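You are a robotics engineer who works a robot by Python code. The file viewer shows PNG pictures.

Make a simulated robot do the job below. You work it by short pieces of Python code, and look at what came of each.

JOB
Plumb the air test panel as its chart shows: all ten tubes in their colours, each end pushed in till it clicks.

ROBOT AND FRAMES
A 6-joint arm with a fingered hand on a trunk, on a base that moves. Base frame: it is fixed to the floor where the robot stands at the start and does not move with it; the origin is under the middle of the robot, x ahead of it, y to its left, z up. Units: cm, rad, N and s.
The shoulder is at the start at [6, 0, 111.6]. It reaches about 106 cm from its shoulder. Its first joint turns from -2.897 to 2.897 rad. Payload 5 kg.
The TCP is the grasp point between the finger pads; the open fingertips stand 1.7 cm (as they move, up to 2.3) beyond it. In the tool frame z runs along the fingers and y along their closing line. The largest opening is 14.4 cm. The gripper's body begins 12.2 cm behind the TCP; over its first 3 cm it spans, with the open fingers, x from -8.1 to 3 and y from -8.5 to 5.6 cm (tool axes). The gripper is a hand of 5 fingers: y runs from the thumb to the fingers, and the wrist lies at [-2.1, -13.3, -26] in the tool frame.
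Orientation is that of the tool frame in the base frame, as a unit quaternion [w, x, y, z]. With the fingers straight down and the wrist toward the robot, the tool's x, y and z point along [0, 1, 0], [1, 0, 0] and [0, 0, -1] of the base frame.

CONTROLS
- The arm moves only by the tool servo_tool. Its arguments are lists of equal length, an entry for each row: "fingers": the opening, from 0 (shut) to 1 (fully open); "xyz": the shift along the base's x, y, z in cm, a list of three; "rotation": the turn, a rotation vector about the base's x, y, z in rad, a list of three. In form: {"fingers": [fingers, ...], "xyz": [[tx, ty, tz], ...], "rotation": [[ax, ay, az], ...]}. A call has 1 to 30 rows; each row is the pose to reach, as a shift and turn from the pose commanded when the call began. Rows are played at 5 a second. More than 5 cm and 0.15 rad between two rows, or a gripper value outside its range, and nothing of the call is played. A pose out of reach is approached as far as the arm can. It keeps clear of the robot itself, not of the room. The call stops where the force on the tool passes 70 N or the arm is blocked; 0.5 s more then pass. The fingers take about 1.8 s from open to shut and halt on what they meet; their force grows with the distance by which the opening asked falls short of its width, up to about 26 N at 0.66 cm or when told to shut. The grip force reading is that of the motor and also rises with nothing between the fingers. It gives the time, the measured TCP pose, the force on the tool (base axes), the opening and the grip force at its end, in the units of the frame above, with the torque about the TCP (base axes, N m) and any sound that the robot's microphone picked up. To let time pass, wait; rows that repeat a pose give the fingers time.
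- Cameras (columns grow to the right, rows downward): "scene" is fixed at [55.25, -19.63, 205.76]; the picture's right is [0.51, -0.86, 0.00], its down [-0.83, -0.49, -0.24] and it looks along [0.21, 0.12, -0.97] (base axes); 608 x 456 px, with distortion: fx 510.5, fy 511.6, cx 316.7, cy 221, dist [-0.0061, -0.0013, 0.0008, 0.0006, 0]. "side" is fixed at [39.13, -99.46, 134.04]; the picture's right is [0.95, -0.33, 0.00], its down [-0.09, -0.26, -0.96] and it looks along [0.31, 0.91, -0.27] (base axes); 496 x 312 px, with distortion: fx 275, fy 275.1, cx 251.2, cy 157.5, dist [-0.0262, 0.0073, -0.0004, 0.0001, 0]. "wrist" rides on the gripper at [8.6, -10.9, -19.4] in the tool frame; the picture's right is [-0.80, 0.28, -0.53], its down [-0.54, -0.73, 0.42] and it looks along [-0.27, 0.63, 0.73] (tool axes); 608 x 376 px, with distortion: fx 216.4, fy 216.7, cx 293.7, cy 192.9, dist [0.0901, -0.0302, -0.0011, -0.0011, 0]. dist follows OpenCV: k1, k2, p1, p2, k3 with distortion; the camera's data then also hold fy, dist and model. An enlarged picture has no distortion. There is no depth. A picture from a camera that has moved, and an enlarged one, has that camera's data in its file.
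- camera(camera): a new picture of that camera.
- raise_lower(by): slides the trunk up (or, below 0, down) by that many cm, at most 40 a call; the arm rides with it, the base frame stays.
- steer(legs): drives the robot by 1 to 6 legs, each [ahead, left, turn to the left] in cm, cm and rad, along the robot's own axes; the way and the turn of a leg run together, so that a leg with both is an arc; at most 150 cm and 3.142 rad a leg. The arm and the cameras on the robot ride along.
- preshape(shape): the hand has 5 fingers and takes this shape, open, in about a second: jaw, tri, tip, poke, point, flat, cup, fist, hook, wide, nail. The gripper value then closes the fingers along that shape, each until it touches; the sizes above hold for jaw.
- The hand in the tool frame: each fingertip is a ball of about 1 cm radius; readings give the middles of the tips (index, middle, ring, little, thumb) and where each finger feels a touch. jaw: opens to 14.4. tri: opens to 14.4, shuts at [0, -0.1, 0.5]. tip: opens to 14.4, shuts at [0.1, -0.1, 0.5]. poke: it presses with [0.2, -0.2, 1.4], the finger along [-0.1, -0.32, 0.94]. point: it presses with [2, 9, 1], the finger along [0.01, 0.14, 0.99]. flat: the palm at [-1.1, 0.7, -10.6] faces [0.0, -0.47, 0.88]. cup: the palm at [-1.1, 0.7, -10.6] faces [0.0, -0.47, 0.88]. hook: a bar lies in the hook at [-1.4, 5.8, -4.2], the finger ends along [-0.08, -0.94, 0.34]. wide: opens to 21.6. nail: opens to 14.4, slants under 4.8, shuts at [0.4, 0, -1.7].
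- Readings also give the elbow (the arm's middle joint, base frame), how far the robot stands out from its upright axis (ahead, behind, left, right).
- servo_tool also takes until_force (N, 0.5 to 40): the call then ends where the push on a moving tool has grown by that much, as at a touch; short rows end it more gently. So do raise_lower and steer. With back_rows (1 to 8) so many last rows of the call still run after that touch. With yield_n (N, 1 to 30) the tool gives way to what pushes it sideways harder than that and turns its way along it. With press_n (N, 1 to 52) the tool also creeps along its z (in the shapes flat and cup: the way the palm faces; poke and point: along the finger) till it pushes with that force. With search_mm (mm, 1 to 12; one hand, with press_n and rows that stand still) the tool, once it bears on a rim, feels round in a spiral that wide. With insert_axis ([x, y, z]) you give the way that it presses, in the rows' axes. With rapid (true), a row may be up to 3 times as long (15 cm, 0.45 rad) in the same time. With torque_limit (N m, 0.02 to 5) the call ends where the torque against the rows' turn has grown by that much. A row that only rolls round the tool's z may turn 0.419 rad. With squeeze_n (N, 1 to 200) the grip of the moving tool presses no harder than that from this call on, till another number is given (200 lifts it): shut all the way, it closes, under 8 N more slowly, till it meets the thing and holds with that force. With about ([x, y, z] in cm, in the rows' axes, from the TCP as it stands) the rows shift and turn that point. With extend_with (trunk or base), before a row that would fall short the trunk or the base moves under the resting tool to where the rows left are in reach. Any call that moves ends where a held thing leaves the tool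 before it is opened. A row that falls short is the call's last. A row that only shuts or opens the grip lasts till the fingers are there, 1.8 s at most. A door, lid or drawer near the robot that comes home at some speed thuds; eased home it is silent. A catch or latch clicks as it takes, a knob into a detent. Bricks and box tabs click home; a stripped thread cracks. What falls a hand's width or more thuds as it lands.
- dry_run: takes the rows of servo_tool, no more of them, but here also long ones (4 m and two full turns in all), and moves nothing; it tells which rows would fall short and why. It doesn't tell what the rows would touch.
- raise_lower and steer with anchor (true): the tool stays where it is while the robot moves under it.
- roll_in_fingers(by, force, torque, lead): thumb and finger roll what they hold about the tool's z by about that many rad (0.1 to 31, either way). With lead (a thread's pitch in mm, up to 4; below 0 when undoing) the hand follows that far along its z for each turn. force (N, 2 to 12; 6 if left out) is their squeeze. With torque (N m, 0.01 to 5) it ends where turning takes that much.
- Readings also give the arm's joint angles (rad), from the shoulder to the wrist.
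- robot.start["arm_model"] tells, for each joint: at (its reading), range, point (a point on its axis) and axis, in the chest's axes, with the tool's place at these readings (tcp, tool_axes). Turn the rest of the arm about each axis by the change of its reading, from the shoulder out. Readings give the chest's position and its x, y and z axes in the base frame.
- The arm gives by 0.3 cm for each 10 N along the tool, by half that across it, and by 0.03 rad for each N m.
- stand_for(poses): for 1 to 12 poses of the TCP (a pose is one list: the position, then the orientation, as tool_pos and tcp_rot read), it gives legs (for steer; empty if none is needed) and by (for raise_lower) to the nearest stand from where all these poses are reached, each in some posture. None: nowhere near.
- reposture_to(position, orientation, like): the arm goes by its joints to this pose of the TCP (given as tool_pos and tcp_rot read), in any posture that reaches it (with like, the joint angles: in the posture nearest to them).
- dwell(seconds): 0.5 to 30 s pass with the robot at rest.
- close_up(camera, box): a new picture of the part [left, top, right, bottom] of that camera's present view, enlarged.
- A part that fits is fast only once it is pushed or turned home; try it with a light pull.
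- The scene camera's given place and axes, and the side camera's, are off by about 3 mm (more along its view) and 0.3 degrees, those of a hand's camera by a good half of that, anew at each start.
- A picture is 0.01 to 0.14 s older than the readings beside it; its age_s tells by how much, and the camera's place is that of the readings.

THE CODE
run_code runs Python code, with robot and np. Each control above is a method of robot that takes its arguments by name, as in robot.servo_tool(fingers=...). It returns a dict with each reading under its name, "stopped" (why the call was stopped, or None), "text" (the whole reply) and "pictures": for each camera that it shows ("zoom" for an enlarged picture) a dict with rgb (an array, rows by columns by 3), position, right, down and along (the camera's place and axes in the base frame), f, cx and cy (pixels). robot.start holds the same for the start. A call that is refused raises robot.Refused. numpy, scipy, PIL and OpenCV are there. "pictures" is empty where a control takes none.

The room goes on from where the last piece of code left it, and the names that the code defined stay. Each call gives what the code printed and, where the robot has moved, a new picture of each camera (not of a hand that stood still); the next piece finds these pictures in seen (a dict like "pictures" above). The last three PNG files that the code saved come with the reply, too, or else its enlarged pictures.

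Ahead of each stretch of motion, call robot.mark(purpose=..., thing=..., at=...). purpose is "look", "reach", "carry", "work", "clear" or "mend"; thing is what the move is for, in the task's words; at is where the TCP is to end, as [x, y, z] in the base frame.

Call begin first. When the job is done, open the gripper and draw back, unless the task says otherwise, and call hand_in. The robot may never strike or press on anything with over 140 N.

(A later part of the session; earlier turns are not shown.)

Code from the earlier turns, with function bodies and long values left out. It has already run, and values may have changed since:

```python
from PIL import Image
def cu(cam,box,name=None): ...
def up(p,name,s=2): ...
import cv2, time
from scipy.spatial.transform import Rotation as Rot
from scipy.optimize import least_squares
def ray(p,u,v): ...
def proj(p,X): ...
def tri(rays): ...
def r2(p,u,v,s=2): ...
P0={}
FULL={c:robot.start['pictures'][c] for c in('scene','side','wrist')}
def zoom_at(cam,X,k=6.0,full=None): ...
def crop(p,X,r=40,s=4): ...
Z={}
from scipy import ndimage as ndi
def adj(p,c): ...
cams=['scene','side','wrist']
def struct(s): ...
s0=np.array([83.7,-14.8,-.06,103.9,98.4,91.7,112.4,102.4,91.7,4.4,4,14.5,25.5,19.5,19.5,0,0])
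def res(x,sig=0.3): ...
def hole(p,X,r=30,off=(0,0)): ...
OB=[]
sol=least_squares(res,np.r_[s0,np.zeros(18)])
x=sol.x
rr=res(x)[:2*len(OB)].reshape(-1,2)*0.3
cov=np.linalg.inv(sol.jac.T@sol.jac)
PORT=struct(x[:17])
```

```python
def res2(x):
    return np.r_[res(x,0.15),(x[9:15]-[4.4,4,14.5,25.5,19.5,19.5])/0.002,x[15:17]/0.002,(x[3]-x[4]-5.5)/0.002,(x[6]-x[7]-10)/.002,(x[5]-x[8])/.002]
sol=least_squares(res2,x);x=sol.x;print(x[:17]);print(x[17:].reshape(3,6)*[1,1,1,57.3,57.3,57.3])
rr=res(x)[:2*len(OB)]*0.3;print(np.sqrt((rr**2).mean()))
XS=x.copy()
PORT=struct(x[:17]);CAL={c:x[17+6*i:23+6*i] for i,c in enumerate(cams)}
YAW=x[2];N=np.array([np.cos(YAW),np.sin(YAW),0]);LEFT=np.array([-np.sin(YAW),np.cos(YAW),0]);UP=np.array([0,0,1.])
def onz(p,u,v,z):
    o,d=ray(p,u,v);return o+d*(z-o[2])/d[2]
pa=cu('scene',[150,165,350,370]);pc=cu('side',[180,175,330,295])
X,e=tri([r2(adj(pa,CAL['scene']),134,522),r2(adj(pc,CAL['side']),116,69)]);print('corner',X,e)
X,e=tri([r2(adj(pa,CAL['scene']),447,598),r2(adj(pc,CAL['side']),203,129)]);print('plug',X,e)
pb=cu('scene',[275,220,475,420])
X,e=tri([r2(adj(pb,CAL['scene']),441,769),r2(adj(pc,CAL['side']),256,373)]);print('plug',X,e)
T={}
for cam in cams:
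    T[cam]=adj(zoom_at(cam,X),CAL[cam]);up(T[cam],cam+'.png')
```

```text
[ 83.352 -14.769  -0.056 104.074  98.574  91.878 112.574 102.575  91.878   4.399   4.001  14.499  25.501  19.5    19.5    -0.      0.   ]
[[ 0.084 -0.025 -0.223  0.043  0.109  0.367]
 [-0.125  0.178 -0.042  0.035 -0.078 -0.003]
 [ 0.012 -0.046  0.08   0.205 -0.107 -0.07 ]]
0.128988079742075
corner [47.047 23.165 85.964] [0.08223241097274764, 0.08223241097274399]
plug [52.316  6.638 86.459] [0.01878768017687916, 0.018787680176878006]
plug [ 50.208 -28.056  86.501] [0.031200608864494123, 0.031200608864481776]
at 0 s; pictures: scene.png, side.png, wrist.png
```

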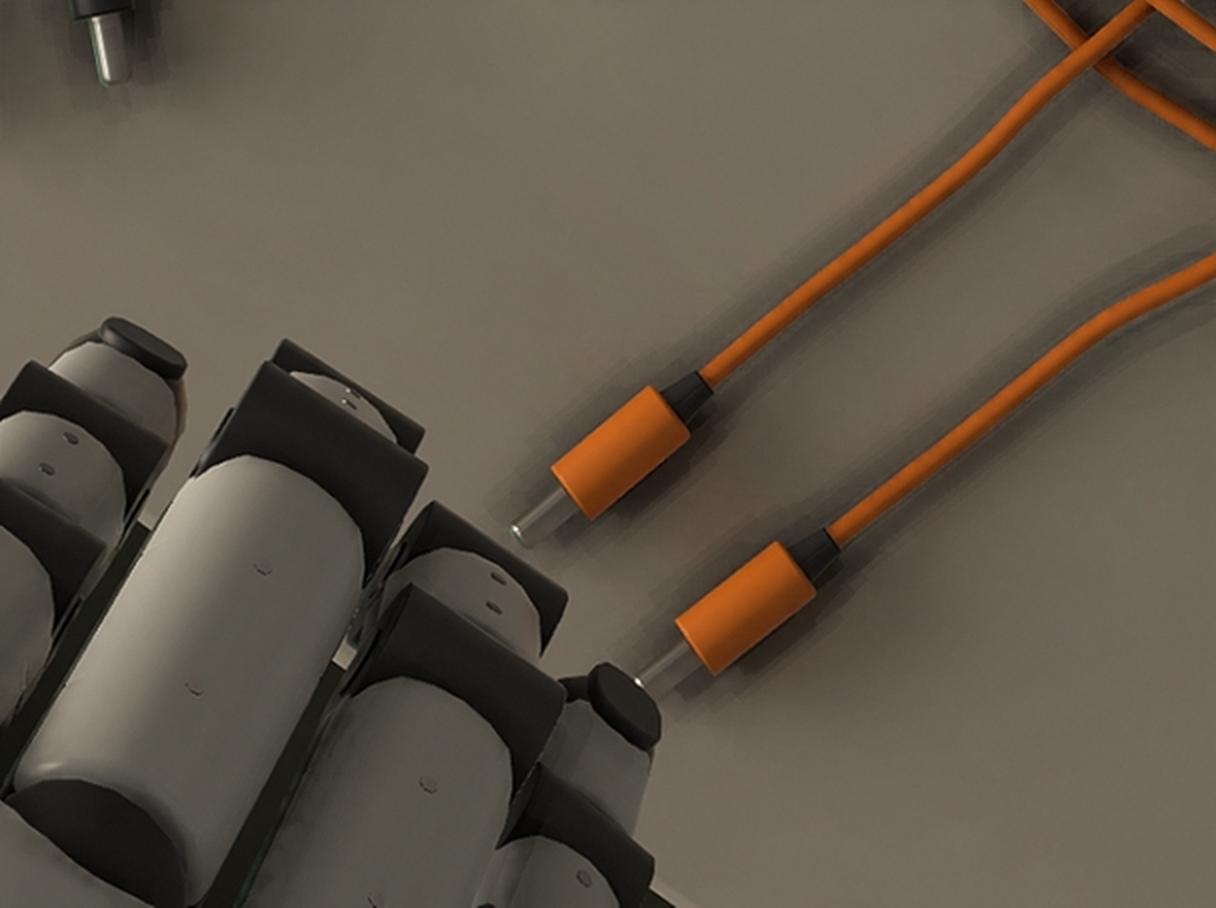

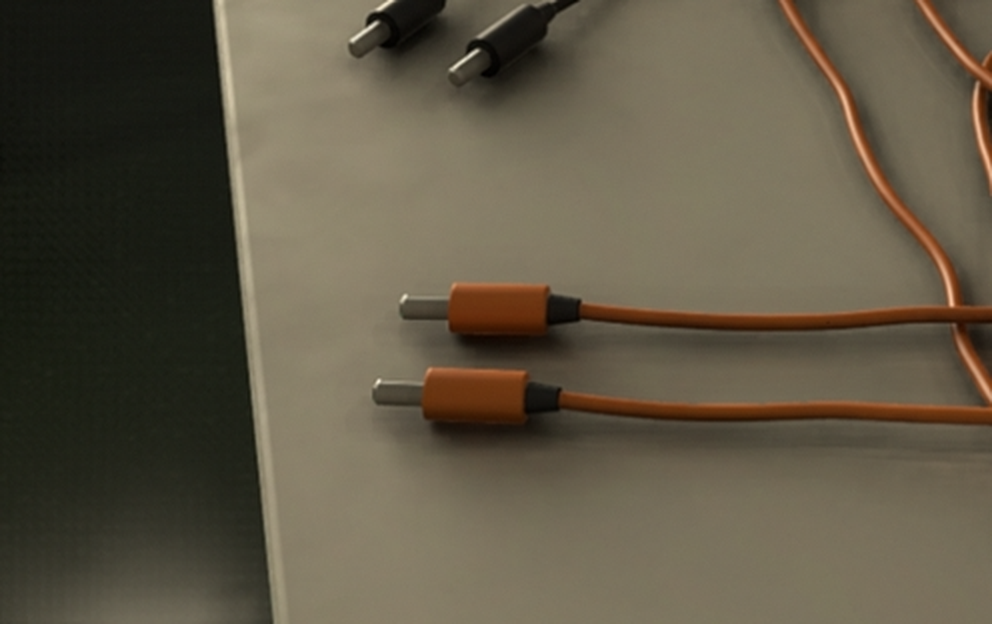

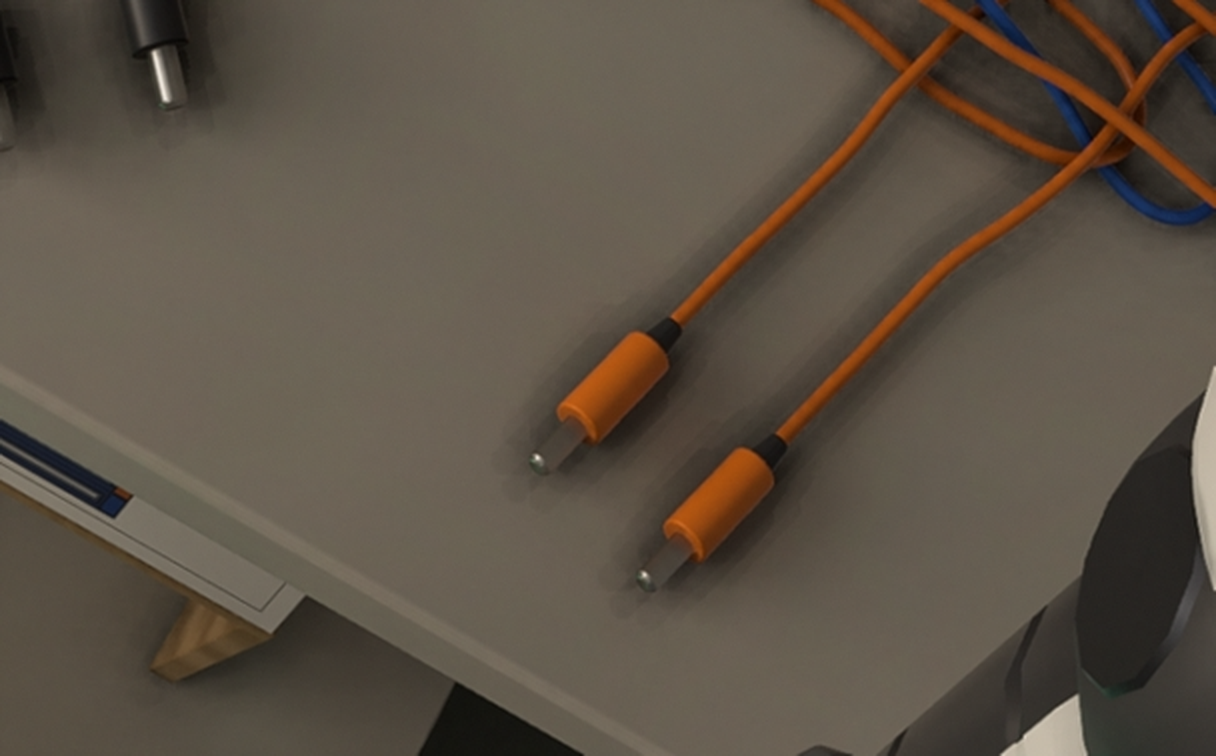

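```python
AM=robot.start['arm_model']
Q0=np.array(AM['at']);AX=np.array(AM['axis']);PT=np.array(AM['point']);RNG=np.array(AM['range'])
TCP0=np.array(AM['tcp']);RT0=np.array(AM['tool_axes']).T
IDX=[0,1,3,4,5,6]
def fk(q,full=False):
    R=np.eye(3);t=np.zeros(3);pts=[]
    for i in IDX:
        pts.append(R@PT[i]+t)
        Ri=Rot.from_rotvec(AX[i]/np.linalg.norm(AX[i])*(q[i]-Q0[i])).as_matrix()
        t=t+R@(PT[i]-Ri@PT[i]);R=R@Ri
    return (R@TCP0+t,R@RT0,pts) if full else (R@TCP0+t,R@RT0)
ZT=85.85;ZP=86.5
def topview(x0,x1,y0,y1,s=12,z=ZP,k=None):
    # ortho view: up = +x, left = +y
    xs=x1-(np.arange(int((x1-x0)*s))+.5)/s;ys=y1-(np.arange(int((y1-y0)*s))+.5)/s
    G=np.stack(np.broadcast_arrays(xs[:,None],ys[None,:],z),-1)
    F=adj(FULL['scene'],CAL['scene']);uv=proj(F,G)
    out=np.zeros(G.shape[:2]+(3,),np.uint8)
    k=k or (3 if s<=14 else 6);w,h=int(608/k),int(456/k)
    u0,v0=np.floor(uv.reshape(-1,2).min(0))-3;u1,v1=uv.reshape(-1,2).max(0)+3
    u0=max(u0,0);v0=max(v0,0);u1=min(u1,608);v1=min(v1,456)
    for l in np.arange(u0,u1,w-6):
        for t in np.arange(v0,v1,h-6):
            l_=int(min(l,608-w));t_=int(min(t,456-h))
            m=(uv[...,0]>=l_+2)&(uv[...,0]<=l_+w-2)&(uv[...,1]>=t_+2)&(uv[...,1]<=t_+h-2)&(out.sum(-1)==0)
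            if not m.any(): continue
            p=adj(cu('scene',[l_,t_,l_+w,t_+h]),CAL['scene']);w2=proj(p,G).astype(np.float32)
            im=cv2.remap(p['rgb'],w2[...,0],w2[...,1],cv2.INTER_CUBIC);out[m]=im[m]
    return out
def grid(im,x1,y1,s,step=5,gain=1.3):
    im=np.clip(im*gain,0,255).astype(np.uint8).copy();H,W=im.shape[:2]
    for xx in range(int(np.ceil((x1-H/s)/step))*step,int(x1)+1,step):
        v=int((x1-xx)*s);cv2.line(im,(0,v),(8,v),(255,255,0),1);cv2.putText(im,str(xx),(10,v+4),0,.4,(255,255,0),1)
        for yy in range(int(np.ceil((y1-W/s)/step))*step,int(y1)+1,step):
            cv2.circle(im,(int((y1-yy)*s),v),1,(255,255,0),-1)
    for yy in range(int(np.ceil((y1-W/s)/step))*step,int(y1)+1,step):
        u=int((y1-yy)*s);cv2.putText(im,str(yy),(u-10,H-4),0,.4,(255,255,0),1)
    return im
tv=topview(42,92,-54,32,14);Image.fromarray(grid(tv,92,32,14)).save('a.png')
a=cu('side',[100,0,300,200]);up(a,'b.png')
a=cu('scene',[0,0,300,300]);up(a,'c.png')
```

```text
at 0 s; pictures: a.png, b.png, c.png
```

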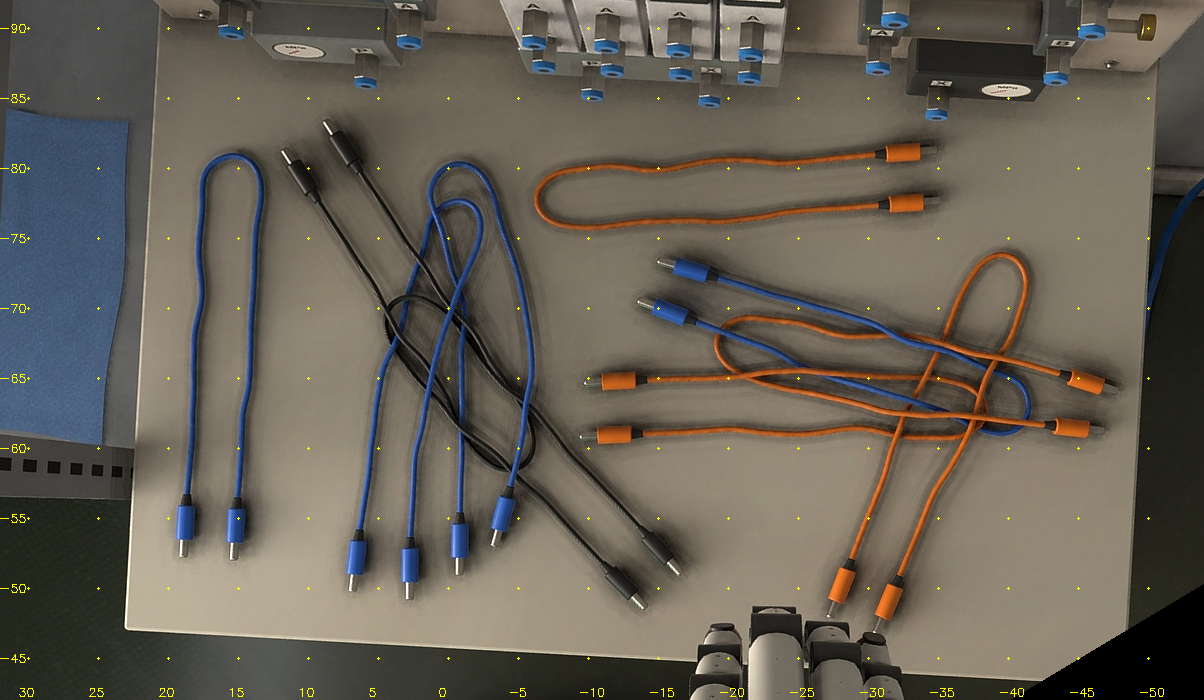

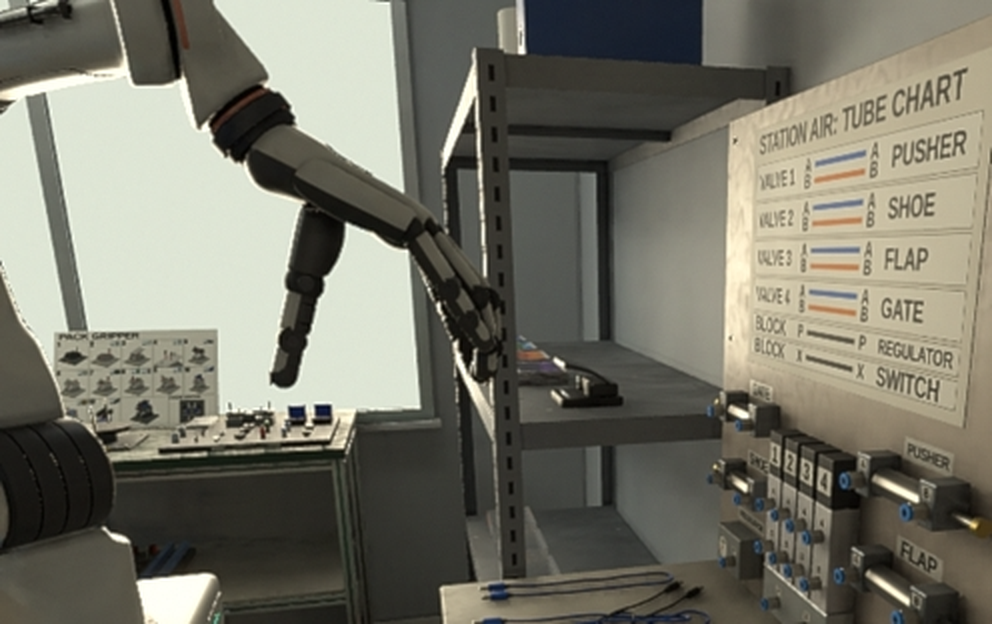

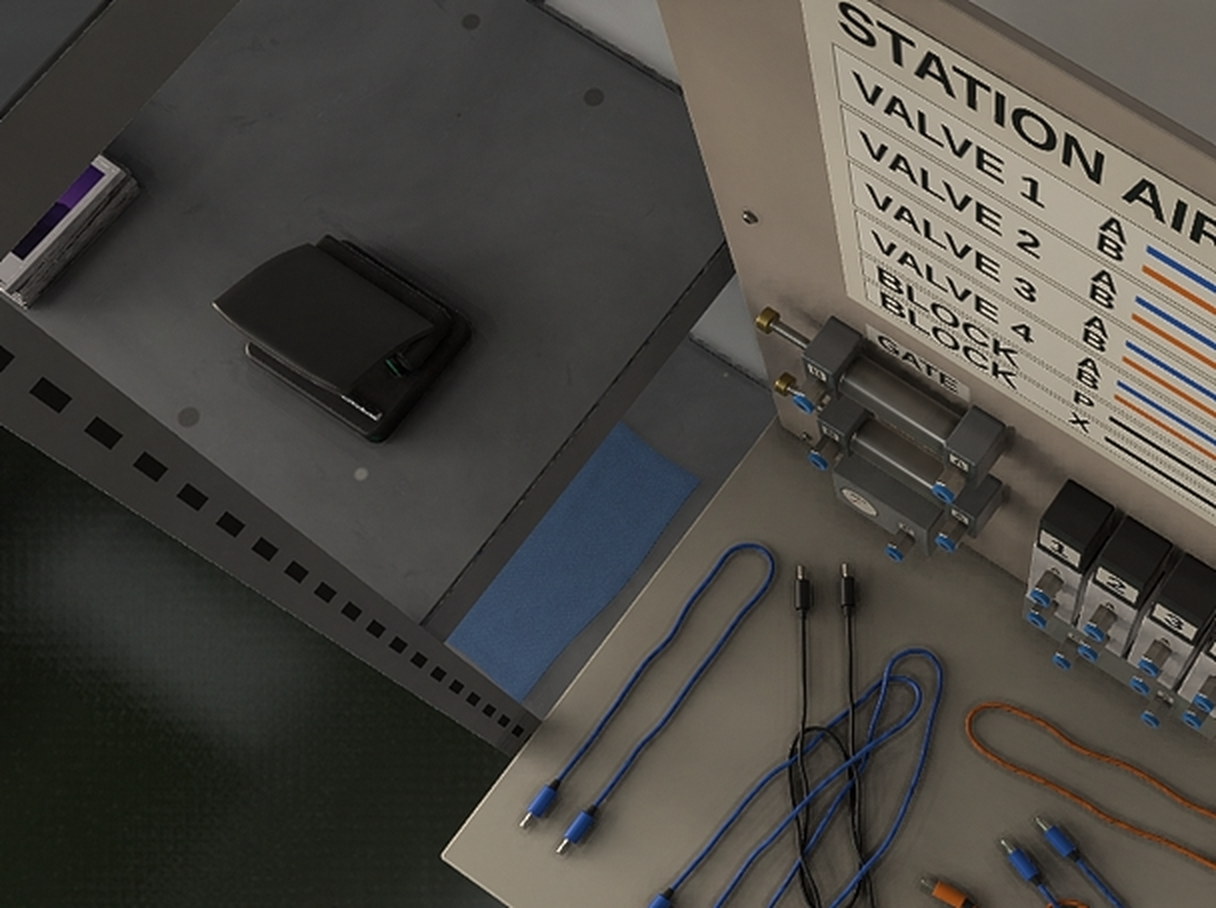

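```python
pb_=cu('side',[100,0,300,200]);pc_=cu('scene',[0,0,300,300])
print('shelf corner',tri([r2(adj(pb_,CAL['side']),522,422),r2(adj(pc_,CAL['scene']),422,624)]))
robot.mark(purpose='reach',thing='tube end',at=[40.6,-20.5,124.2])
r=robot.preshape(shape='tip');print(r['text'])
a=cu('side',[110,20,230,140]);up(a,'a.png')
```

```text
shelf corner (array([ 60.391,  24.453, 109.937]), [0.05620298756699991, 0.05620298756700605])
time_s: 0.9
tool_pos: [40.62, -20.51, 124.23]
tcp_rot: [0.0, 0.708, 0.706, -0.001]
ft_force: [0.1, -0.1, 0.2]
wrist_torque: [-0.04, 0.02, 0.04]
width: 14.02
grip_force: 0.1
shape: tip
fingertips: [[0.1, 7.61, 0.64], [-1.32, -0.56, -6.05], [-3.56, -0.94, -7.08], [-5.24, -1.27, -7.92], [-0.06, -8.33, 0.28]]
joint angles: [0.817, -0.393, 0.0, 1.95, 0.112, 1.367, -1.306]
elbow: [-0.66, 7.49, 145.73]
trunk travel left (down, up): [-52.5, 6.5]
robot x, y, heading: [-0.07, -0.07, 0.002]
stands out: [49.6, 31.9, 31.9, 31.9]
chest position: [0.08, -0.08, 111.63]
chest axes: [[1.0, 0.0, 0.0], [0.0, 1.0, -0.0001], [0.0, 0.0001, 1.0]]
at 1 s; pictures: scene, wrist, side, a.png
```

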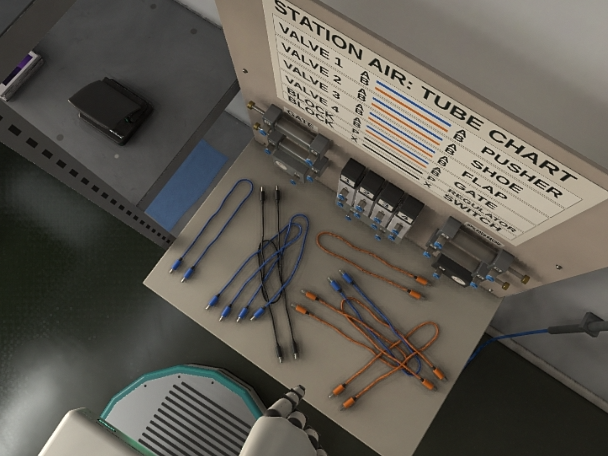

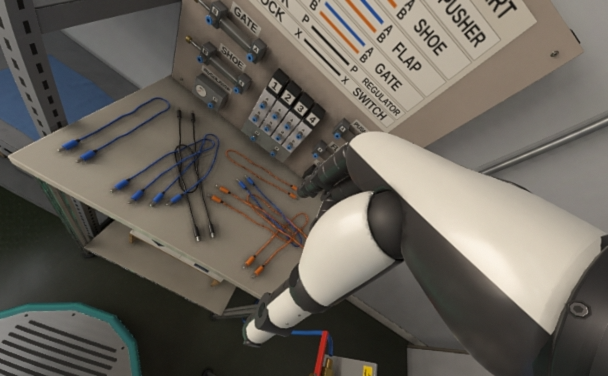

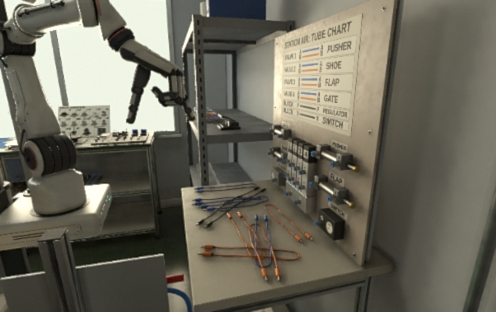

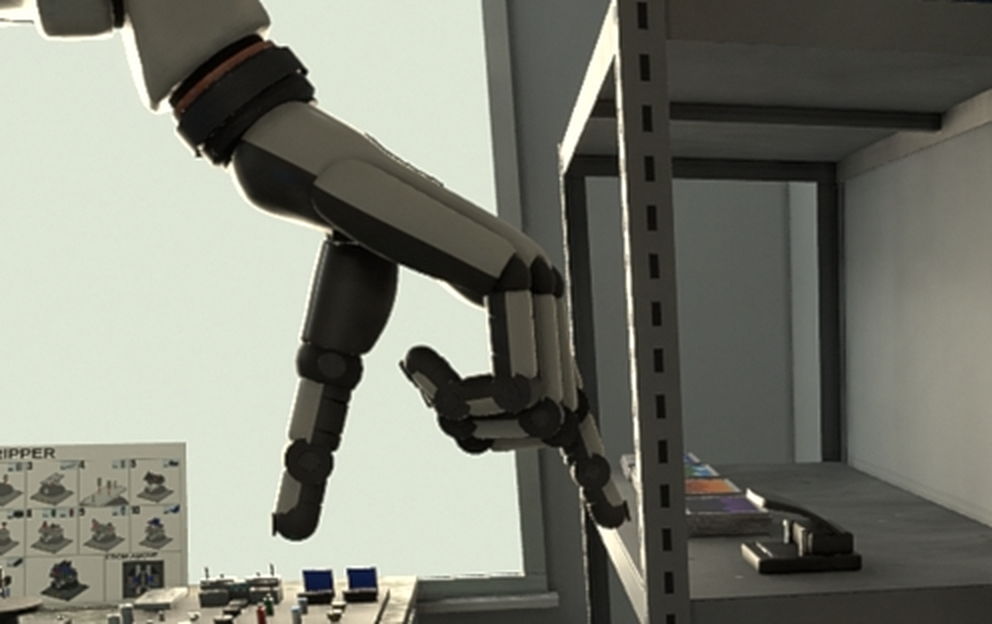

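```python
def pose_of(r):
    w,x_,y_,z_=r['tcp_rot'];return np.array(r['tool_pos'],float),Rot.from_quat([x_,y_,z_,w]).as_matrix()
LAST=r
p,R=pose_of(r);a_=adj(a,CAL['side'])
for nm,u,v,xt in [('thumb',297,517,0),('index',609,508,0.1),('litPIP',511,392,-6.3),('ringPIP',540,415,-4.1),('midPIP',560,428,-1.6),('litDIP',452,400,-5.6),('ringDIP',460,420,-3.8),('midDIP',475,432,-1.4),('litMCP',515,272,-6.6),('thumbIP',308,460,0.3),('thumbMCP',330,365,1)]:
    o,d=r2(a_,u,v);o=R.T@(o-p);d=R.T@d;print(nm,o+d*(xt-o[0])/d[0])
tv=topview(48,86,-18,14,28);Image.fromarray(grid(tv,86,14,28,gain=1.6)).save('a.png')
tv=topview(52,84,-49,-6,28);Image.fromarray(grid(tv,84,-6,28,gain=1.6)).save('b.png')
```

```text
thumb [ 0.    -8.137  0.134]
index [0.1   7.638 0.308]
litPIP [-6.3    2.555 -6.268]
ringPIP [-4.1    4.001 -5.017]
midPIP [-1.6    5.153 -4.177]
litDIP [-5.6   -0.18  -5.896]
ringDIP [-3.8    0.149 -4.827]
midDIP [-1.4    0.887 -4.052]
litMCP [ -6.6     3.122 -11.807]
thumbIP [ 0.3   -7.335 -2.706]
thumbMCP [ 1.    -5.85  -7.391]
at 1 s; pictures: a.png, b.png
```

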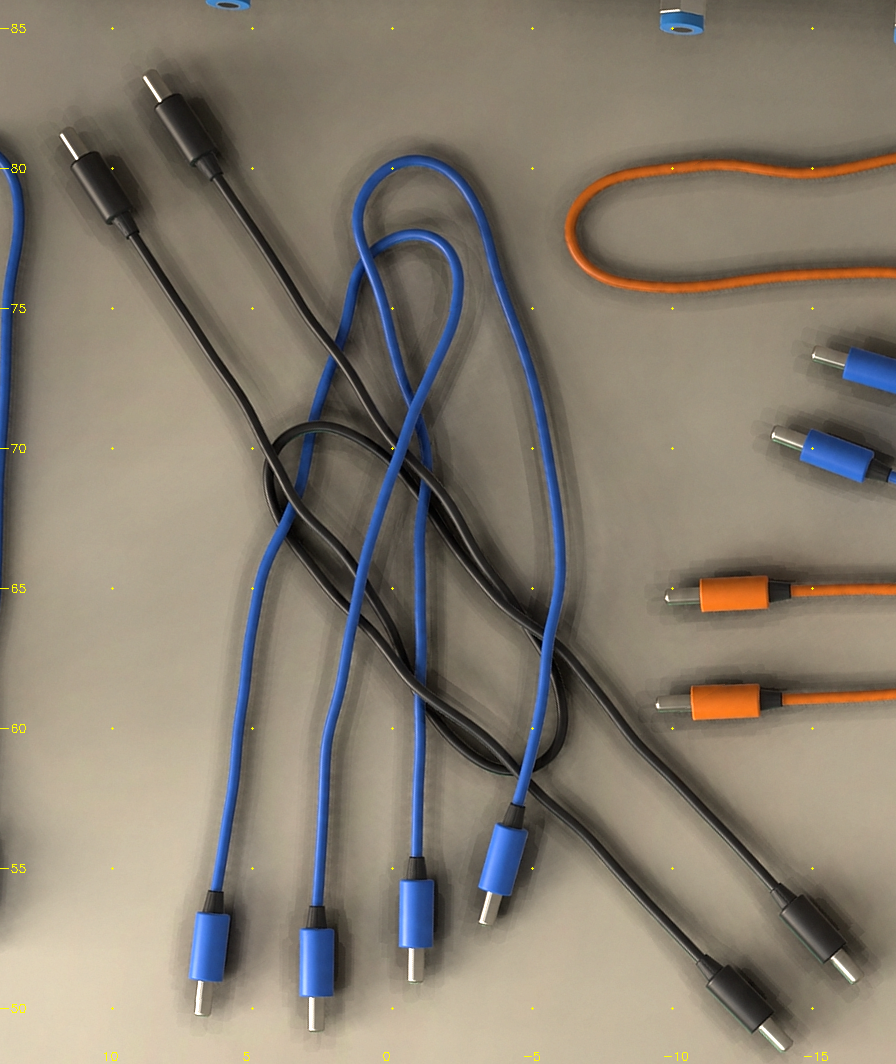

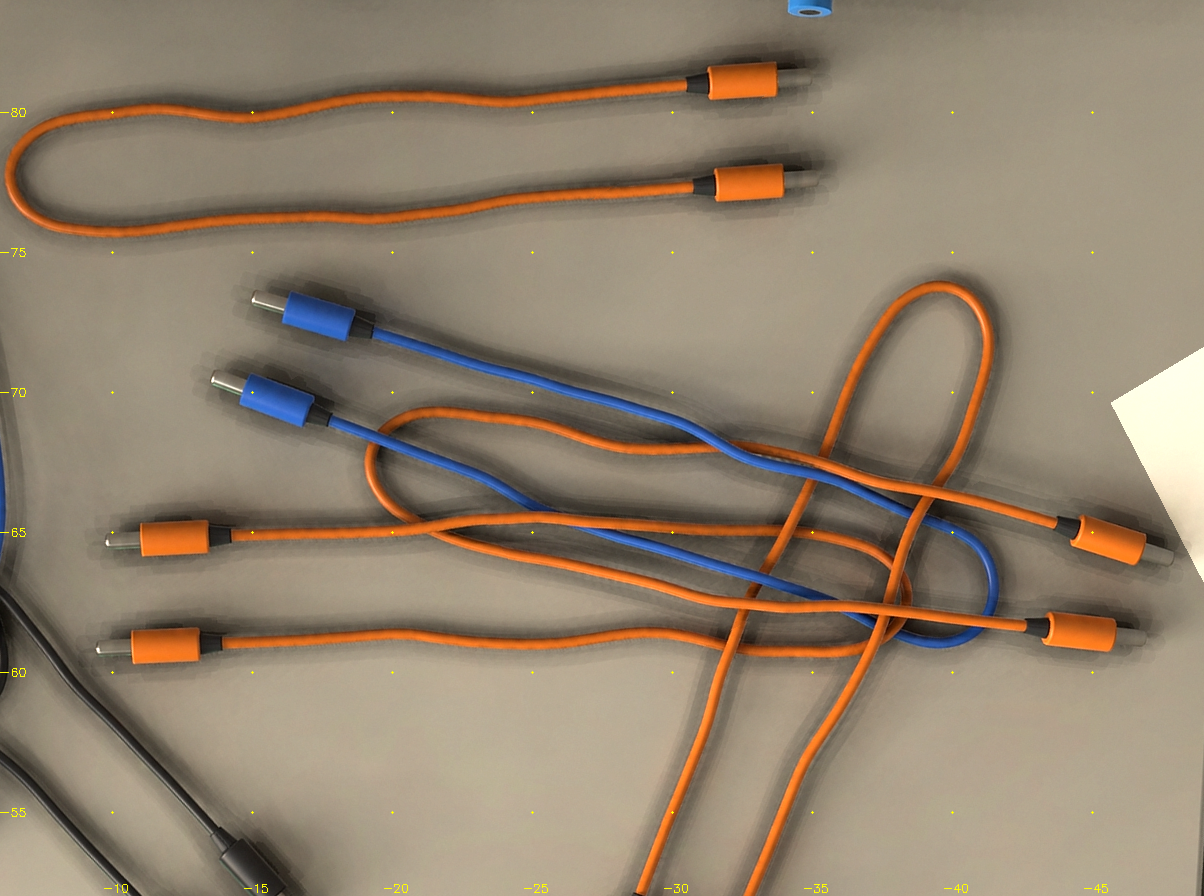

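```python
AXn=AX.copy()
for i in IDX: AXn[i]/=np.linalg.norm(AXn[i])
def rodr(a,t):
    K=np.array([[0,-a[2],a[1]],[a[2],0,-a[0]],[-a[1],a[0],0]]);return np.eye(3)+np.sin(t)*K+(1-np.cos(t))*K@K
def fkj(q):
    R=np.eye(3);t=np.zeros(3);pts=[];axs=[]
    for i in IDX:
        pts.append(R@PT[i]+t);axs.append(R@AXn[i])
        Ri=rodr(AXn[i],q[i]-Q0[i]);t=t+R@(PT[i]-Ri@PT[i]);R=R@Ri
    return R@TCP0+t,R@RT0,np.array(pts),np.array(axs)
CHEST=np.array([0.08,-0.08,111.63])
def ik(p,R,q,chest=None,it=40):
    chest=CHEST if chest is None else chest
    q=np.array(q,float).copy();p=np.asarray(p)-chest
    for _ in range(it):
        p1,R1,pts,axs=fkj(q)
        e=np.r_[(p-p1)/30,Rot.from_matrix(R@R1.T).as_rotvec()]
        if np.linalg.norm(e)<1e-4: return q,True
        J=np.r_[np.cross(axs,p1-pts).T/30,axs.T]
        dq=J.T@np.linalg.solve(J@J.T+1e-4*np.eye(6),e);m=np.abs(dq).max()
        q[IDX]+=dq*min(1,0.4/m)
    return q,False
def margin(q): return min(min(q[i]-RNG[i,0],RNG[i,1]-q[i]) for i in IDX)
def gR(a,opt='A',th=None,roll=0):
    a=np.array(a,float);a/=np.linalg.norm(a);u=UP-a*(UP@a);u/=np.linalg.norm(u)
    th=np.radians(th if th is not None else (30 if opt=='A' else 45))
    z=np.sin(th)*a-np.cos(th)*u;x_=np.cos(th)*a+np.sin(th)*u
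    if opt=='B': x_=-x_
    return rodr(a,np.radians(roll))@np.stack([x_,np.cross(z,x_),z],1)
def dirv(deg): return np.array([np.cos(np.radians(deg)),np.sin(np.radians(deg)),0])
def hand_spheres(w=1.3):
    h=w/2+1
    S=[(0,-h,.4,1),(0.3,-h*.7-1.4,-2.6,1.15),(.7,-h*.5-2.3,-5,1.3),(1,-h*.3-3.5,-7.4,1.6),(1,-4.8,-11,2.3),
       (.1,h,.5,1),(.4,h*.8+1.7,-1.6,1.05),(.8,h*.4+4,-4.2,1.15),(1,4.3,-7.3,1.15),(1.2,3.8,-10.3,1.5),
       (-1.6,5.1,-4.2,1.15),(-1.5,3,-4.1,1.1),(-1.4,.9,-4.1,1.1),(-1.3,-.5,-6,1),(-4.1,4,-5,1.15),(-3.8,.15,-4.8,1.1),(-4,2,-4.9,1.1),
       (-6.3,2.55,-6.3,1.15),(-5.6,-.2,-5.9,1.1),(-6.5,2.9,-9,1.15),(-6.6,3.1,-11.8,1.5),(-4.1,4,-8,1.15),(-4.1,3.8,-11,1.5),(-1.6,4.6,-7.5,1.15),(-1.6,4,-10.5,1.5),
       (0,0,-13,2.8),(-5,0,-14,2.8),(0,-4,-15.5,3),(-5,-4,-16,3),(-2.1,-9.1,-20.4,4.6),(-2.1,-13.3,-26,6),(8.6,-10.9,-19.4,3),(4,-10.5,-20,2.5)]
    return np.array(S,float)
O_P=np.array([XS[0],XS[1],0]);DP=5.1
def toP(X): X=np.asarray(X)-O_P;return np.stack([X@N,X@LEFT,X[...,2]],-1)
BOX={'panel':([DP,-36,80],[DP+3,36,152]),'valves':([1.8,-8.9,88],[DP,8.9,115])}
for s_ in(1,-1):
    for z_ in(XS[6],XS[7]): BOX[f'cyl{s_}{int(z_)}']=([1.8,min(12.8*s_,31.5*s_),z_-1.8],[DP,max(12.8*s_,31.5*s_),z_+2.6])
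    BOX[f'reg{s_}']=([1.8,min(17.5*s_,27*s_),88.5],[DP,max(17.5*s_,27*s_),95.5])
DONE=set()
def boxd(P,lo,hi):
    d=np.maximum(np.array(lo)-P,P-np.array(hi));return np.linalg.norm(np.maximum(d,0),axis=-1)+np.minimum(d.max(-1),0)
def clear(p,R,q=None,w=1.3,skip=(),chest=None,tips_table=False):
    chest=CHEST if chest is None else chest
    S=hand_spheres(w);C=S[:,:3]@R.T+p;r=S[:,3]
    if q is not None:
        _,_,pts,_=fkj(q);el=pts[2]+chest;wr=pts[4]+chest
        C=np.r_[C,[el+(wr-el)*t for t in np.linspace(0,.9,7)]];r=np.r_[r,np.full(7,6.)]
    P=toP(C);out={}
    for k,(lo,hi) in BOX.items(): out[k]=boxd(P,lo,hi)-r
    for k,X in PORT.items():
        if k in skip: continue
        c=toP(X);d0=-3.4 if k in DONE else 0
        out[k]=np.hypot(np.hypot(P[:,1]-c[1],P[:,2]-c[2]),np.maximum(np.maximum(d0-P[:,0],P[:,0]-2),0))-0.75-r
    t=boxd(P,[-39,-36,82],[10,36,ZT])-r
    if not tips_table: t[[0,5]]=9
    out['table']=t
    out['post']=boxd(C,[56,23.8,0],[61,29,170])-r
    out['shelf']=boxd(C,[56,23.8,105],[105,100,116])-r
    out['shelf2']=boxd(C,[56,23.8,152],[105,100,200])-r
    k=min(out,key=lambda k:out[k].min());return round(float(out[k].min()),2),k,int(out[k].argmin())
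PL={'K1a':(81.4,7.4,31),'K1b':(79.4,10.5,32),'K2a':(50.4,-12.3,-132),'K2b':(52.9,-15,-138),'O1a':(77.5,-32.7,-88),'O1b':(74,-30,-70),
'O2a':(64.8,-12.2,91),'O2b':(61,-11.9,91),'O3a':(64.7,-45.6,-106),'O3b':(61.4,-44.6,-95),'O4a':(50.2,-28.1,160),'O4b':(49,-31.4,157),
'B1a':(54.6,18.7,178),'B1b':(54.4,15.1,177),'B2a':(52.2,6.5,173),'B2b':(51.7,2.7,179),'B3a':(53.4,-.9,179),'B3b':(55.3,-4,166),'B4a':(72.7,-17.4,75),'B4b':(69.7,-15.9,70)}
def slerpR(R0,R1,t): return Rot.from_rotvec(Rot.from_matrix(R1@R0.T).as_rotvec()*t).as_matrix()@R0
def track(p0,R0,q0,p1,R1,n=12,chest=None):
    q=q0;ok=True
    for t in np.linspace(0,1,n+1)[1:]:
        q,o=ik(p0+(p1-p0)*t,slerpR(R0,R1,t),q,chest);ok&=o
    return q,ok
q_now=np.array(LAST['joint angles']);p_now,R_now=pose_of(LAST)
for dz in(0,6,-10):
  ch=CHEST+[0,0,dz];print('dz',dz)
  qs,_=ik(p_now,R_now,q_now,ch)
  for k,(x_,y_,d) in PL.items():
    s=k
    for opt in 'AB':
        R=gR(dirv(d),opt);p=np.array([x_,y_,ZP+0.8]);q,ok=track(p_now,R_now,qs,p,R,chest=ch)
        s+=f' | {opt} {ok} {np.round(q[IDX],1)} m{margin(q):.2f} {clear(p,R,q,chest=ch)}'
    print(s)
```

```text
able', 6)
K2a | A True [ 0.2  0.9  1.3 -0.7  2.1 -3.1] m-0.12 (1.99, 'table', 6) | B True [-0.2  0.5  2.  -1.5  1.3  1.1] m0.52 (1.25, 'table', 6)
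K2b | A True [ 0.2  1.   1.1 -0.8  2.3 -3.2] m-0.17 (1.99, 'table', 6) | B True [-0.1  0.6  1.9 -1.5  1.4  1. ] m0.67 (1.25, 'table', 6)
O1a | A False [ 0.2  1.6  0.1 -1.4  2.5  2.2] m0.04 (-7.04, 'panel', 30) | B True [ 0.3  0.8  1.6 -2.   0.4  1.1] m0.83 (0.84, 'FA', 20)
O1b | A True [ 0.2  1.4  0.4 -1.5  2.2  2.1] m0.41 (-2.1, 'valves', 30) | B True [ 0.4  0.7  1.8  3.2  0.4 -4.4] m-1.35 (1.25, 'table', 6)
O2a | A True [ 0.5  0.6  1.8  1.   0.9 -1.6] m0.74 (1.99, 'table', 6) | B False [ 0.4  1.4  0.5 -1.6  3.5  0.6] m-0.64 (-0.55, 'FA', 30)
O2b | A True [ 0.6  0.6  1.9  1.1  0.9 -1.7] m0.62 (1.99, 'table', 6) | B False [ 0.4  1.2  0.7 -1.2  3.1  0.9] m-0.24 (1.25, 'table', 6)
O3a | A False [ 0.4  1.6 -0.  -2.7  3.6 -5.4] m-2.39 (-2.83, 'cyl-1112', 30) | B True [ 0.5  0.7  1.7 -2.   0.6  1.1] m0.82 (1.25, 'table', 6)
O3b | A False [ 0.4  1.6  0.  -1.8  2.6 -4.5] m-1.53 (1.07, 'PA', 30) | B True [ 0.5  0.6  1.9 -2.6  0.5  1.5] m0.26 (1.25, 'table', 6)
O4a | A True [ 0.7  1.1  1.  -0.3  2.2 -2.6] m0.42 (1.99, 'table', 6) | B True [ 0.3  1.   1.2 -1.4  2.1  0.7] m0.71 (1.25, 'table', 6)
O4b | A True [ 0.8  1.1  1.  -0.3  2.2 -2.6] m0.40 (1.99, 'table', 6) | B True [ 0.4  1.   1.1 -1.4  2.2  0.7] m0.70 (1.25, 'table', 6)
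B1a | A True [-0.1  0.8  1.4  0.2  1.6 -2.1] m0.90 (-1.03, 'post', 10) | B True [-0.4  1.2  0.8 -1.6  2.8  0.5] m0.04 (-9.61, 'shelf', 39)
B1b | A True [-0.   0.8  1.4  0.2  1.7 -2.1] m0.86 (1.99, 'table', 6) | B True [-0.4  1.1  0.9 -1.4  2.6  0.7] m0.23 (-8.26, 'shelf', 39)
B2a | A True [ 0.1  0.8  1.6  0.1  1.7 -2.2] m0.77 (1.99, 'table', 6) | B True [-0.3  1.   1.2 -1.2  2.3  0.9] m0.52 (0.16, 'shelf', 30)
B2b | A True [ 0.2  0.8  1.5  0.   1.8 -2.3] m0.66 (1.99, 'table', 6) | B True [-0.2  0.9  1.3 -1.2  2.2  0.9] m0.67 (1.25, 'table', 6)
B3a | A True [ 0.2  0.9  1.4 -0.1  1.9 -2.4] m0.61 (1.99, 'table', 6) | B True [-0.2  0.9  1.3 -1.3  2.2  0.9] m0.67 (1.25, 'table', 6)
B3b | A True [ 0.3  0.9  1.4  0.   1.8 -2.3] m0.73 (1.99, 'table', 6) | B True [-0.1  1.   1.1 -1.3  2.4  0.8] m0.47 (1.25, 'table', 6)
B4a | A True [ 0.5  0.7  1.7  1.2  0.7 -1.4] m0.90 (1.99, 'table', 6) | B False [ 0.5  1.5  0.2 -0.5  2.8 -4.5] m-1.46 (-2.62, 'cyl-1102', 30)
B4b | A True [ 0.5  0.6  1.8  1.4  0.6 -1.5] m0.72 (1.99, 'table', 6) | B False [ 0.5  1.5  0.2 -1.4  3.6 -5.4] m-2.43 (1.25, 'table', 6)
dz 6
K1a | A True [-0.2  0.8  1.7 -1.8  0.5  2.8] m0.24 (0.89, 'RP', 7) | B True [ 0.2  1.1  1.1  0.7  1.4 -3.6] m-0.55 (1.25, 'table', 6)
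K1b | A True [-0.3  0.8  1.7 -1.8  0.6  2.8] m0.19 (1.99, 'table', 6) | B True [ 0.1  1.1  1.2  0.7  1.4 -3.6] m-0.58 (1.25, 'table', 6)
K2a | A True [ 0.2  1.   1.3 -0.7  2.  -3.1] m-0.05 (1.99, 'table', 6) | B True [-0.2  0.7  2.  -1.5  1.3  1.3] m0.56 (1.25, 'table', 6)
K2b | A True [ 0.2  1.1  1.1 -0.7  2.2 -3.1] m-0.10 (1.99, 'table', 6) | B True [-0.1  0.8  1.9 -1.5  1.3  1.2] m0.70 (1.25, 'table', 6)
O1a | A False [ 0.2  1.6  0.1 -1.3  2.4  2.3] m0.03 (-7.04, 'panel', 30) | B True [ 0.3  0.9  1.5 -2.2  0.5  1.3] m0.64 (0.84, 'FA', 20)
O1b | A True [ 0.2  1.5  0.3 -1.4  2.1  2.1] m0.26 (-2.1, 'valves', 30) | B True [ 0.4  0.8  1.8  3.1  0.5 -4.4] m-1.35 (1.25, 'table', 6)
O2a | A True [ 0.5  0.8  1.8  1.1  0.9 -1.7] m0.77 (1.99, 'table', 6) | B False [ 0.4  1.5  0.5 -0.7  2.6  1.5] m0.26 (-0.55, 'FA', 30)
O2b | A True [ 0.6  0.7  1.9  1.2  0.9 -1.8] m0.65 (1.99, 'table', 6) | B True [ 0.4  1.4  0.6 -0.9  2.8  1.2] m0.03 (1.25, 'table', 6)
O3a | A False [ 0.4  1.4  0.5 -3.   4.1 -5.5] m-2.54 (-2.83, 'cyl-1112', 30) | B True [ 0.5  0.9  1.7 -2.2  0.6  1.3] m0.66 (1.25, 'table', 6)
O3b | A False [ 0.4  1.6  0.2 -1.6  2.4 -4.2] m-1.24 (1.07, 'PA', 30) | B True [ 0.5  0.8  1.9  0.7 -0.6 -1.2] m0.70 (1.25, 'table', 6)
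O4a | A True [ 0.7  1.2  1.  -0.3  2.1 -2.6] m0.44 (1.99, 'table', 6) | B True [ 0.3  1.1  1.1 -1.3  2.1  0.8] m0.80 (1.25, 'table', 6)
O4b | A True [ 0.8  1.2  0.9 -0.3  2.1 -2.6] m0.42 (1.99, 'table', 6) | B True [ 0.4  1.1  1.1 -1.3  2.1  0.8] m0.79 (1.25, 'table', 6)
B1a | A True [-0.1  1.   1.4  0.3  1.6 -2.1] m0.88 (-1.03, 'post', 10) | B True [-0.4  1.3  0.8 -1.4  2.7  0.7] m0.20 (-9.83, 'shelf', 39)
B1b | A True [-0.   0.9  1.4  0.2  1.6 -2.2] m0.84 (1.99, 'table', 6) | B True [-0.4  1.2  0.9 -1.3  2.5  0.8] m0.36 (-8.31, 'shelf', 39)
B2a | A True [ 0.1  0.9  1.5  0.2  1.6 -2.2] m0.75 (1.99, 'table', 6) | B True [-0.3  1.1  1.2 -1.2  2.2  1. ] m0.63 (0.16, 'shelf', 30)
B2b | A True [ 0.2  0.9  1.5  0.1  1.7 -2.4] m0.65 (1.99, 'table', 6) | B True [-0.2  1.   1.3 -1.2  2.1  1. ] m0.78 (1.25, 'table', 6)
B3a | A True [ 0.2  1.   1.4 -0.   1.8 -2.4] m0.61 (1.99, 'table', 6) | B True [-0.2  1.   1.3 -1.2  2.1  1. ] m0.78 (1.25, 'table', 6)
B3b | A True [ 0.3  1.   1.4  0.1  1.7 -2.3] m0.72 (1.99, 'table', 6) | B True [-0.1  1.1  1.1 -1.3  2.3  0.9] m0.58 (1.25, 'table', 6)
B4a | A True [ 0.5  0.8  1.6  1.3  0.7 -1.5] m0.93 (1.99, 'table', 6) | B False [ 0.5  1.4  0.4 -2.1  4.  -6.1] m-3.13 (-2.62, 'cyl-1102', 30)
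B4b | A True [ 0.5  0.7  1.8  1.6  0.6 -1.7] m0.74 (1.99, 'table', 6) | B False [ 0.5  1.7  0.1 -0.6  2.8 -4.6] m-1.58 (1.25, 'table', 6)
dz -10
K1a | A True [-0.2  0.5  1.7 -1.3  0.6  2.2] m0.85 (0.89, 'RP', 7) | B True [ 0.2  0.9  1.1  0.6  1.6 -3.4] m-0.41 (1.25, 'table', 6)
K1b | A True [-0.3  0.5  1.7 -1.3  0.6  2.2] m0.79 (1.99, 'table', 6) | B True [ 0.1  0.8  1.2  0.6  1.5 -3.4] m-0.42 (1.25, 'table', 6)
K2a | A True [ 0.2  0.8  1.3 -0.9  2.4 -3.3] m-0.30 (1.99, 'table', 6) | B True [-0.2  0.3  2.  -1.5  1.5  0.9] m0.53 (1.25, 'table', 6)
K2b | A True [ 0.2  0.9  1.1 -1.   2.6 -3.4] m-0.38 (1.99, 'table', 6) | B True [-0.1  0.4  1.9 -1.5  1.5  0.8] m0.67 (1.25, 'table', 6)
O1a | A False [ 0.2  1.2  0.6 -1.1  2.2  2.5] m0.48 (-7.04, 'panel', 30) | B True [ 0.3  0.6  1.6 -1.6  0.4  0.6] m1.01 (0.84, 'FA', 20)
O1b | A True [ 0.2  1.3  0.4 -1.6  2.4  1.9] m0.33 (-2.1, 'valves', 30) | B True [ 0.4  0.5  1.8  0.3 -0.1 -1.3] m0.75 (1.25, 'table', 6)
O2a | A True [ 0.5  0.5  1.8  0.8  1.  -1.4] m0.76 (1.99, 'table', 6) | B False [ 0.4  1.3  0.3 -0.9  2.9  1.3] m-0.07 (-0.55, 'FA', 30)
O2b | A True [ 0.6  0.4  1.9  0.9  1.  -1.5] m0.64 (1.99, 'table', 6) | B False [ 0.4  1.1  0.8 -1.3  3.1  0.9] m-0.27 (1.25, 'table', 6)
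O3a | A False [ 0.4  1.3  0.4 -1.2  2.3 -3.9] m-0.86 (-2.83, 'cyl-1112', 30) | B True [ 0.5  0.6  1.7 -1.7  0.5  0.7] m0.88 (1.25, 'table', 6)
O3b | A False [ 0.4  1.4  0.1 -2.   2.8 -4.8] m-1.75 (1.07, 'PA', 30) | B True [ 0.5  0.4  1.9 -2.1  0.3  1.1] m0.67 (1.25, 'table', 6)
O4a | A True [ 0.7  0.9  1.  -0.4  2.4 -2.7] m0.33 (1.99, 'table', 6) | B True [ 0.3  0.9  1.2 -1.5  2.3  0.5] m0.51 (1.25, 'table', 6)
O4b | A True [ 0.8  1.   0.9 -0.5  2.4 -2.7] m0.30 (1.99, 'table', 6) | B True [ 0.4  0.9  1.1 -1.5  2.4  0.5] m0.50 (1.25, 'table', 6)
B1a | A True [-0.1  0.7  1.4  0.1  1.8 -2.1] m0.93 (-1.03, 'post', 10) | B False [-0.4  1.   0.8 -2.3  3.5 -0.2] m-0.65 (-9.3, 'shelf', 38)
B1b | A True [-0.   0.7  1.4  0.1  1.8 -2.1] m0.89 (1.99, 'table', 6) | B False [-0.4  1.   0.9 -1.9  3.1  0.2] m-0.23 (-8.22, 'shelf', 39)
B2a | A True [ 0.1  0.6  1.5  0.1  1.9 -2.2] m0.79 (1.99, 'table', 6) | B True [-0.3  0.8  1.2 -1.5  2.6  0.6] m0.23 (0.16, 'shelf', 30)
B2b | A True [ 0.2  0.6  1.5 -0.1  2.  -2.4] m0.65 (1.99, 'table', 6) | B True [-0.2  0.8  1.3 -1.4  2.4  0.7] m0.42 (1.25, 'table', 6)
B3a | A True [ 0.2  0.7  1.4 -0.2  2.1 -2.4] m0.59 (1.99, 'table', 6) | B True [-0.2  0.8  1.3 -1.5  2.4  0.6] m0.44 (1.25, 'table', 6)
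B3b | A True [ 0.3  0.7  1.4 -0.   2.  -2.3] m0.73 (1.99, 'table', 6) | B True [-0.1  0.9  1.1 -1.6  2.7  0.5] m0.17 (1.25, 'table', 6)
B4a | A True [ 0.5  0.6  1.6  0.9  0.8 -1.1] m0.92 (1.99, 'table', 6) | B False [ 0.5  1.4  0.1 -0.4  2.7 -4.4] m-1.41 (-2.62, 'cyl-1102', 30)
B4b | A True [ 0.5  0.4  1.8  1.   0.6 -1.1] m0.73 (1.99, 'table', 6) | B False [ 0.5  1.4  0.2 -0.7  3.1 -4.7] m-1.70 (1.25, 'table', 6)
at 1 s; pictures: none, as the robot has not moved
```

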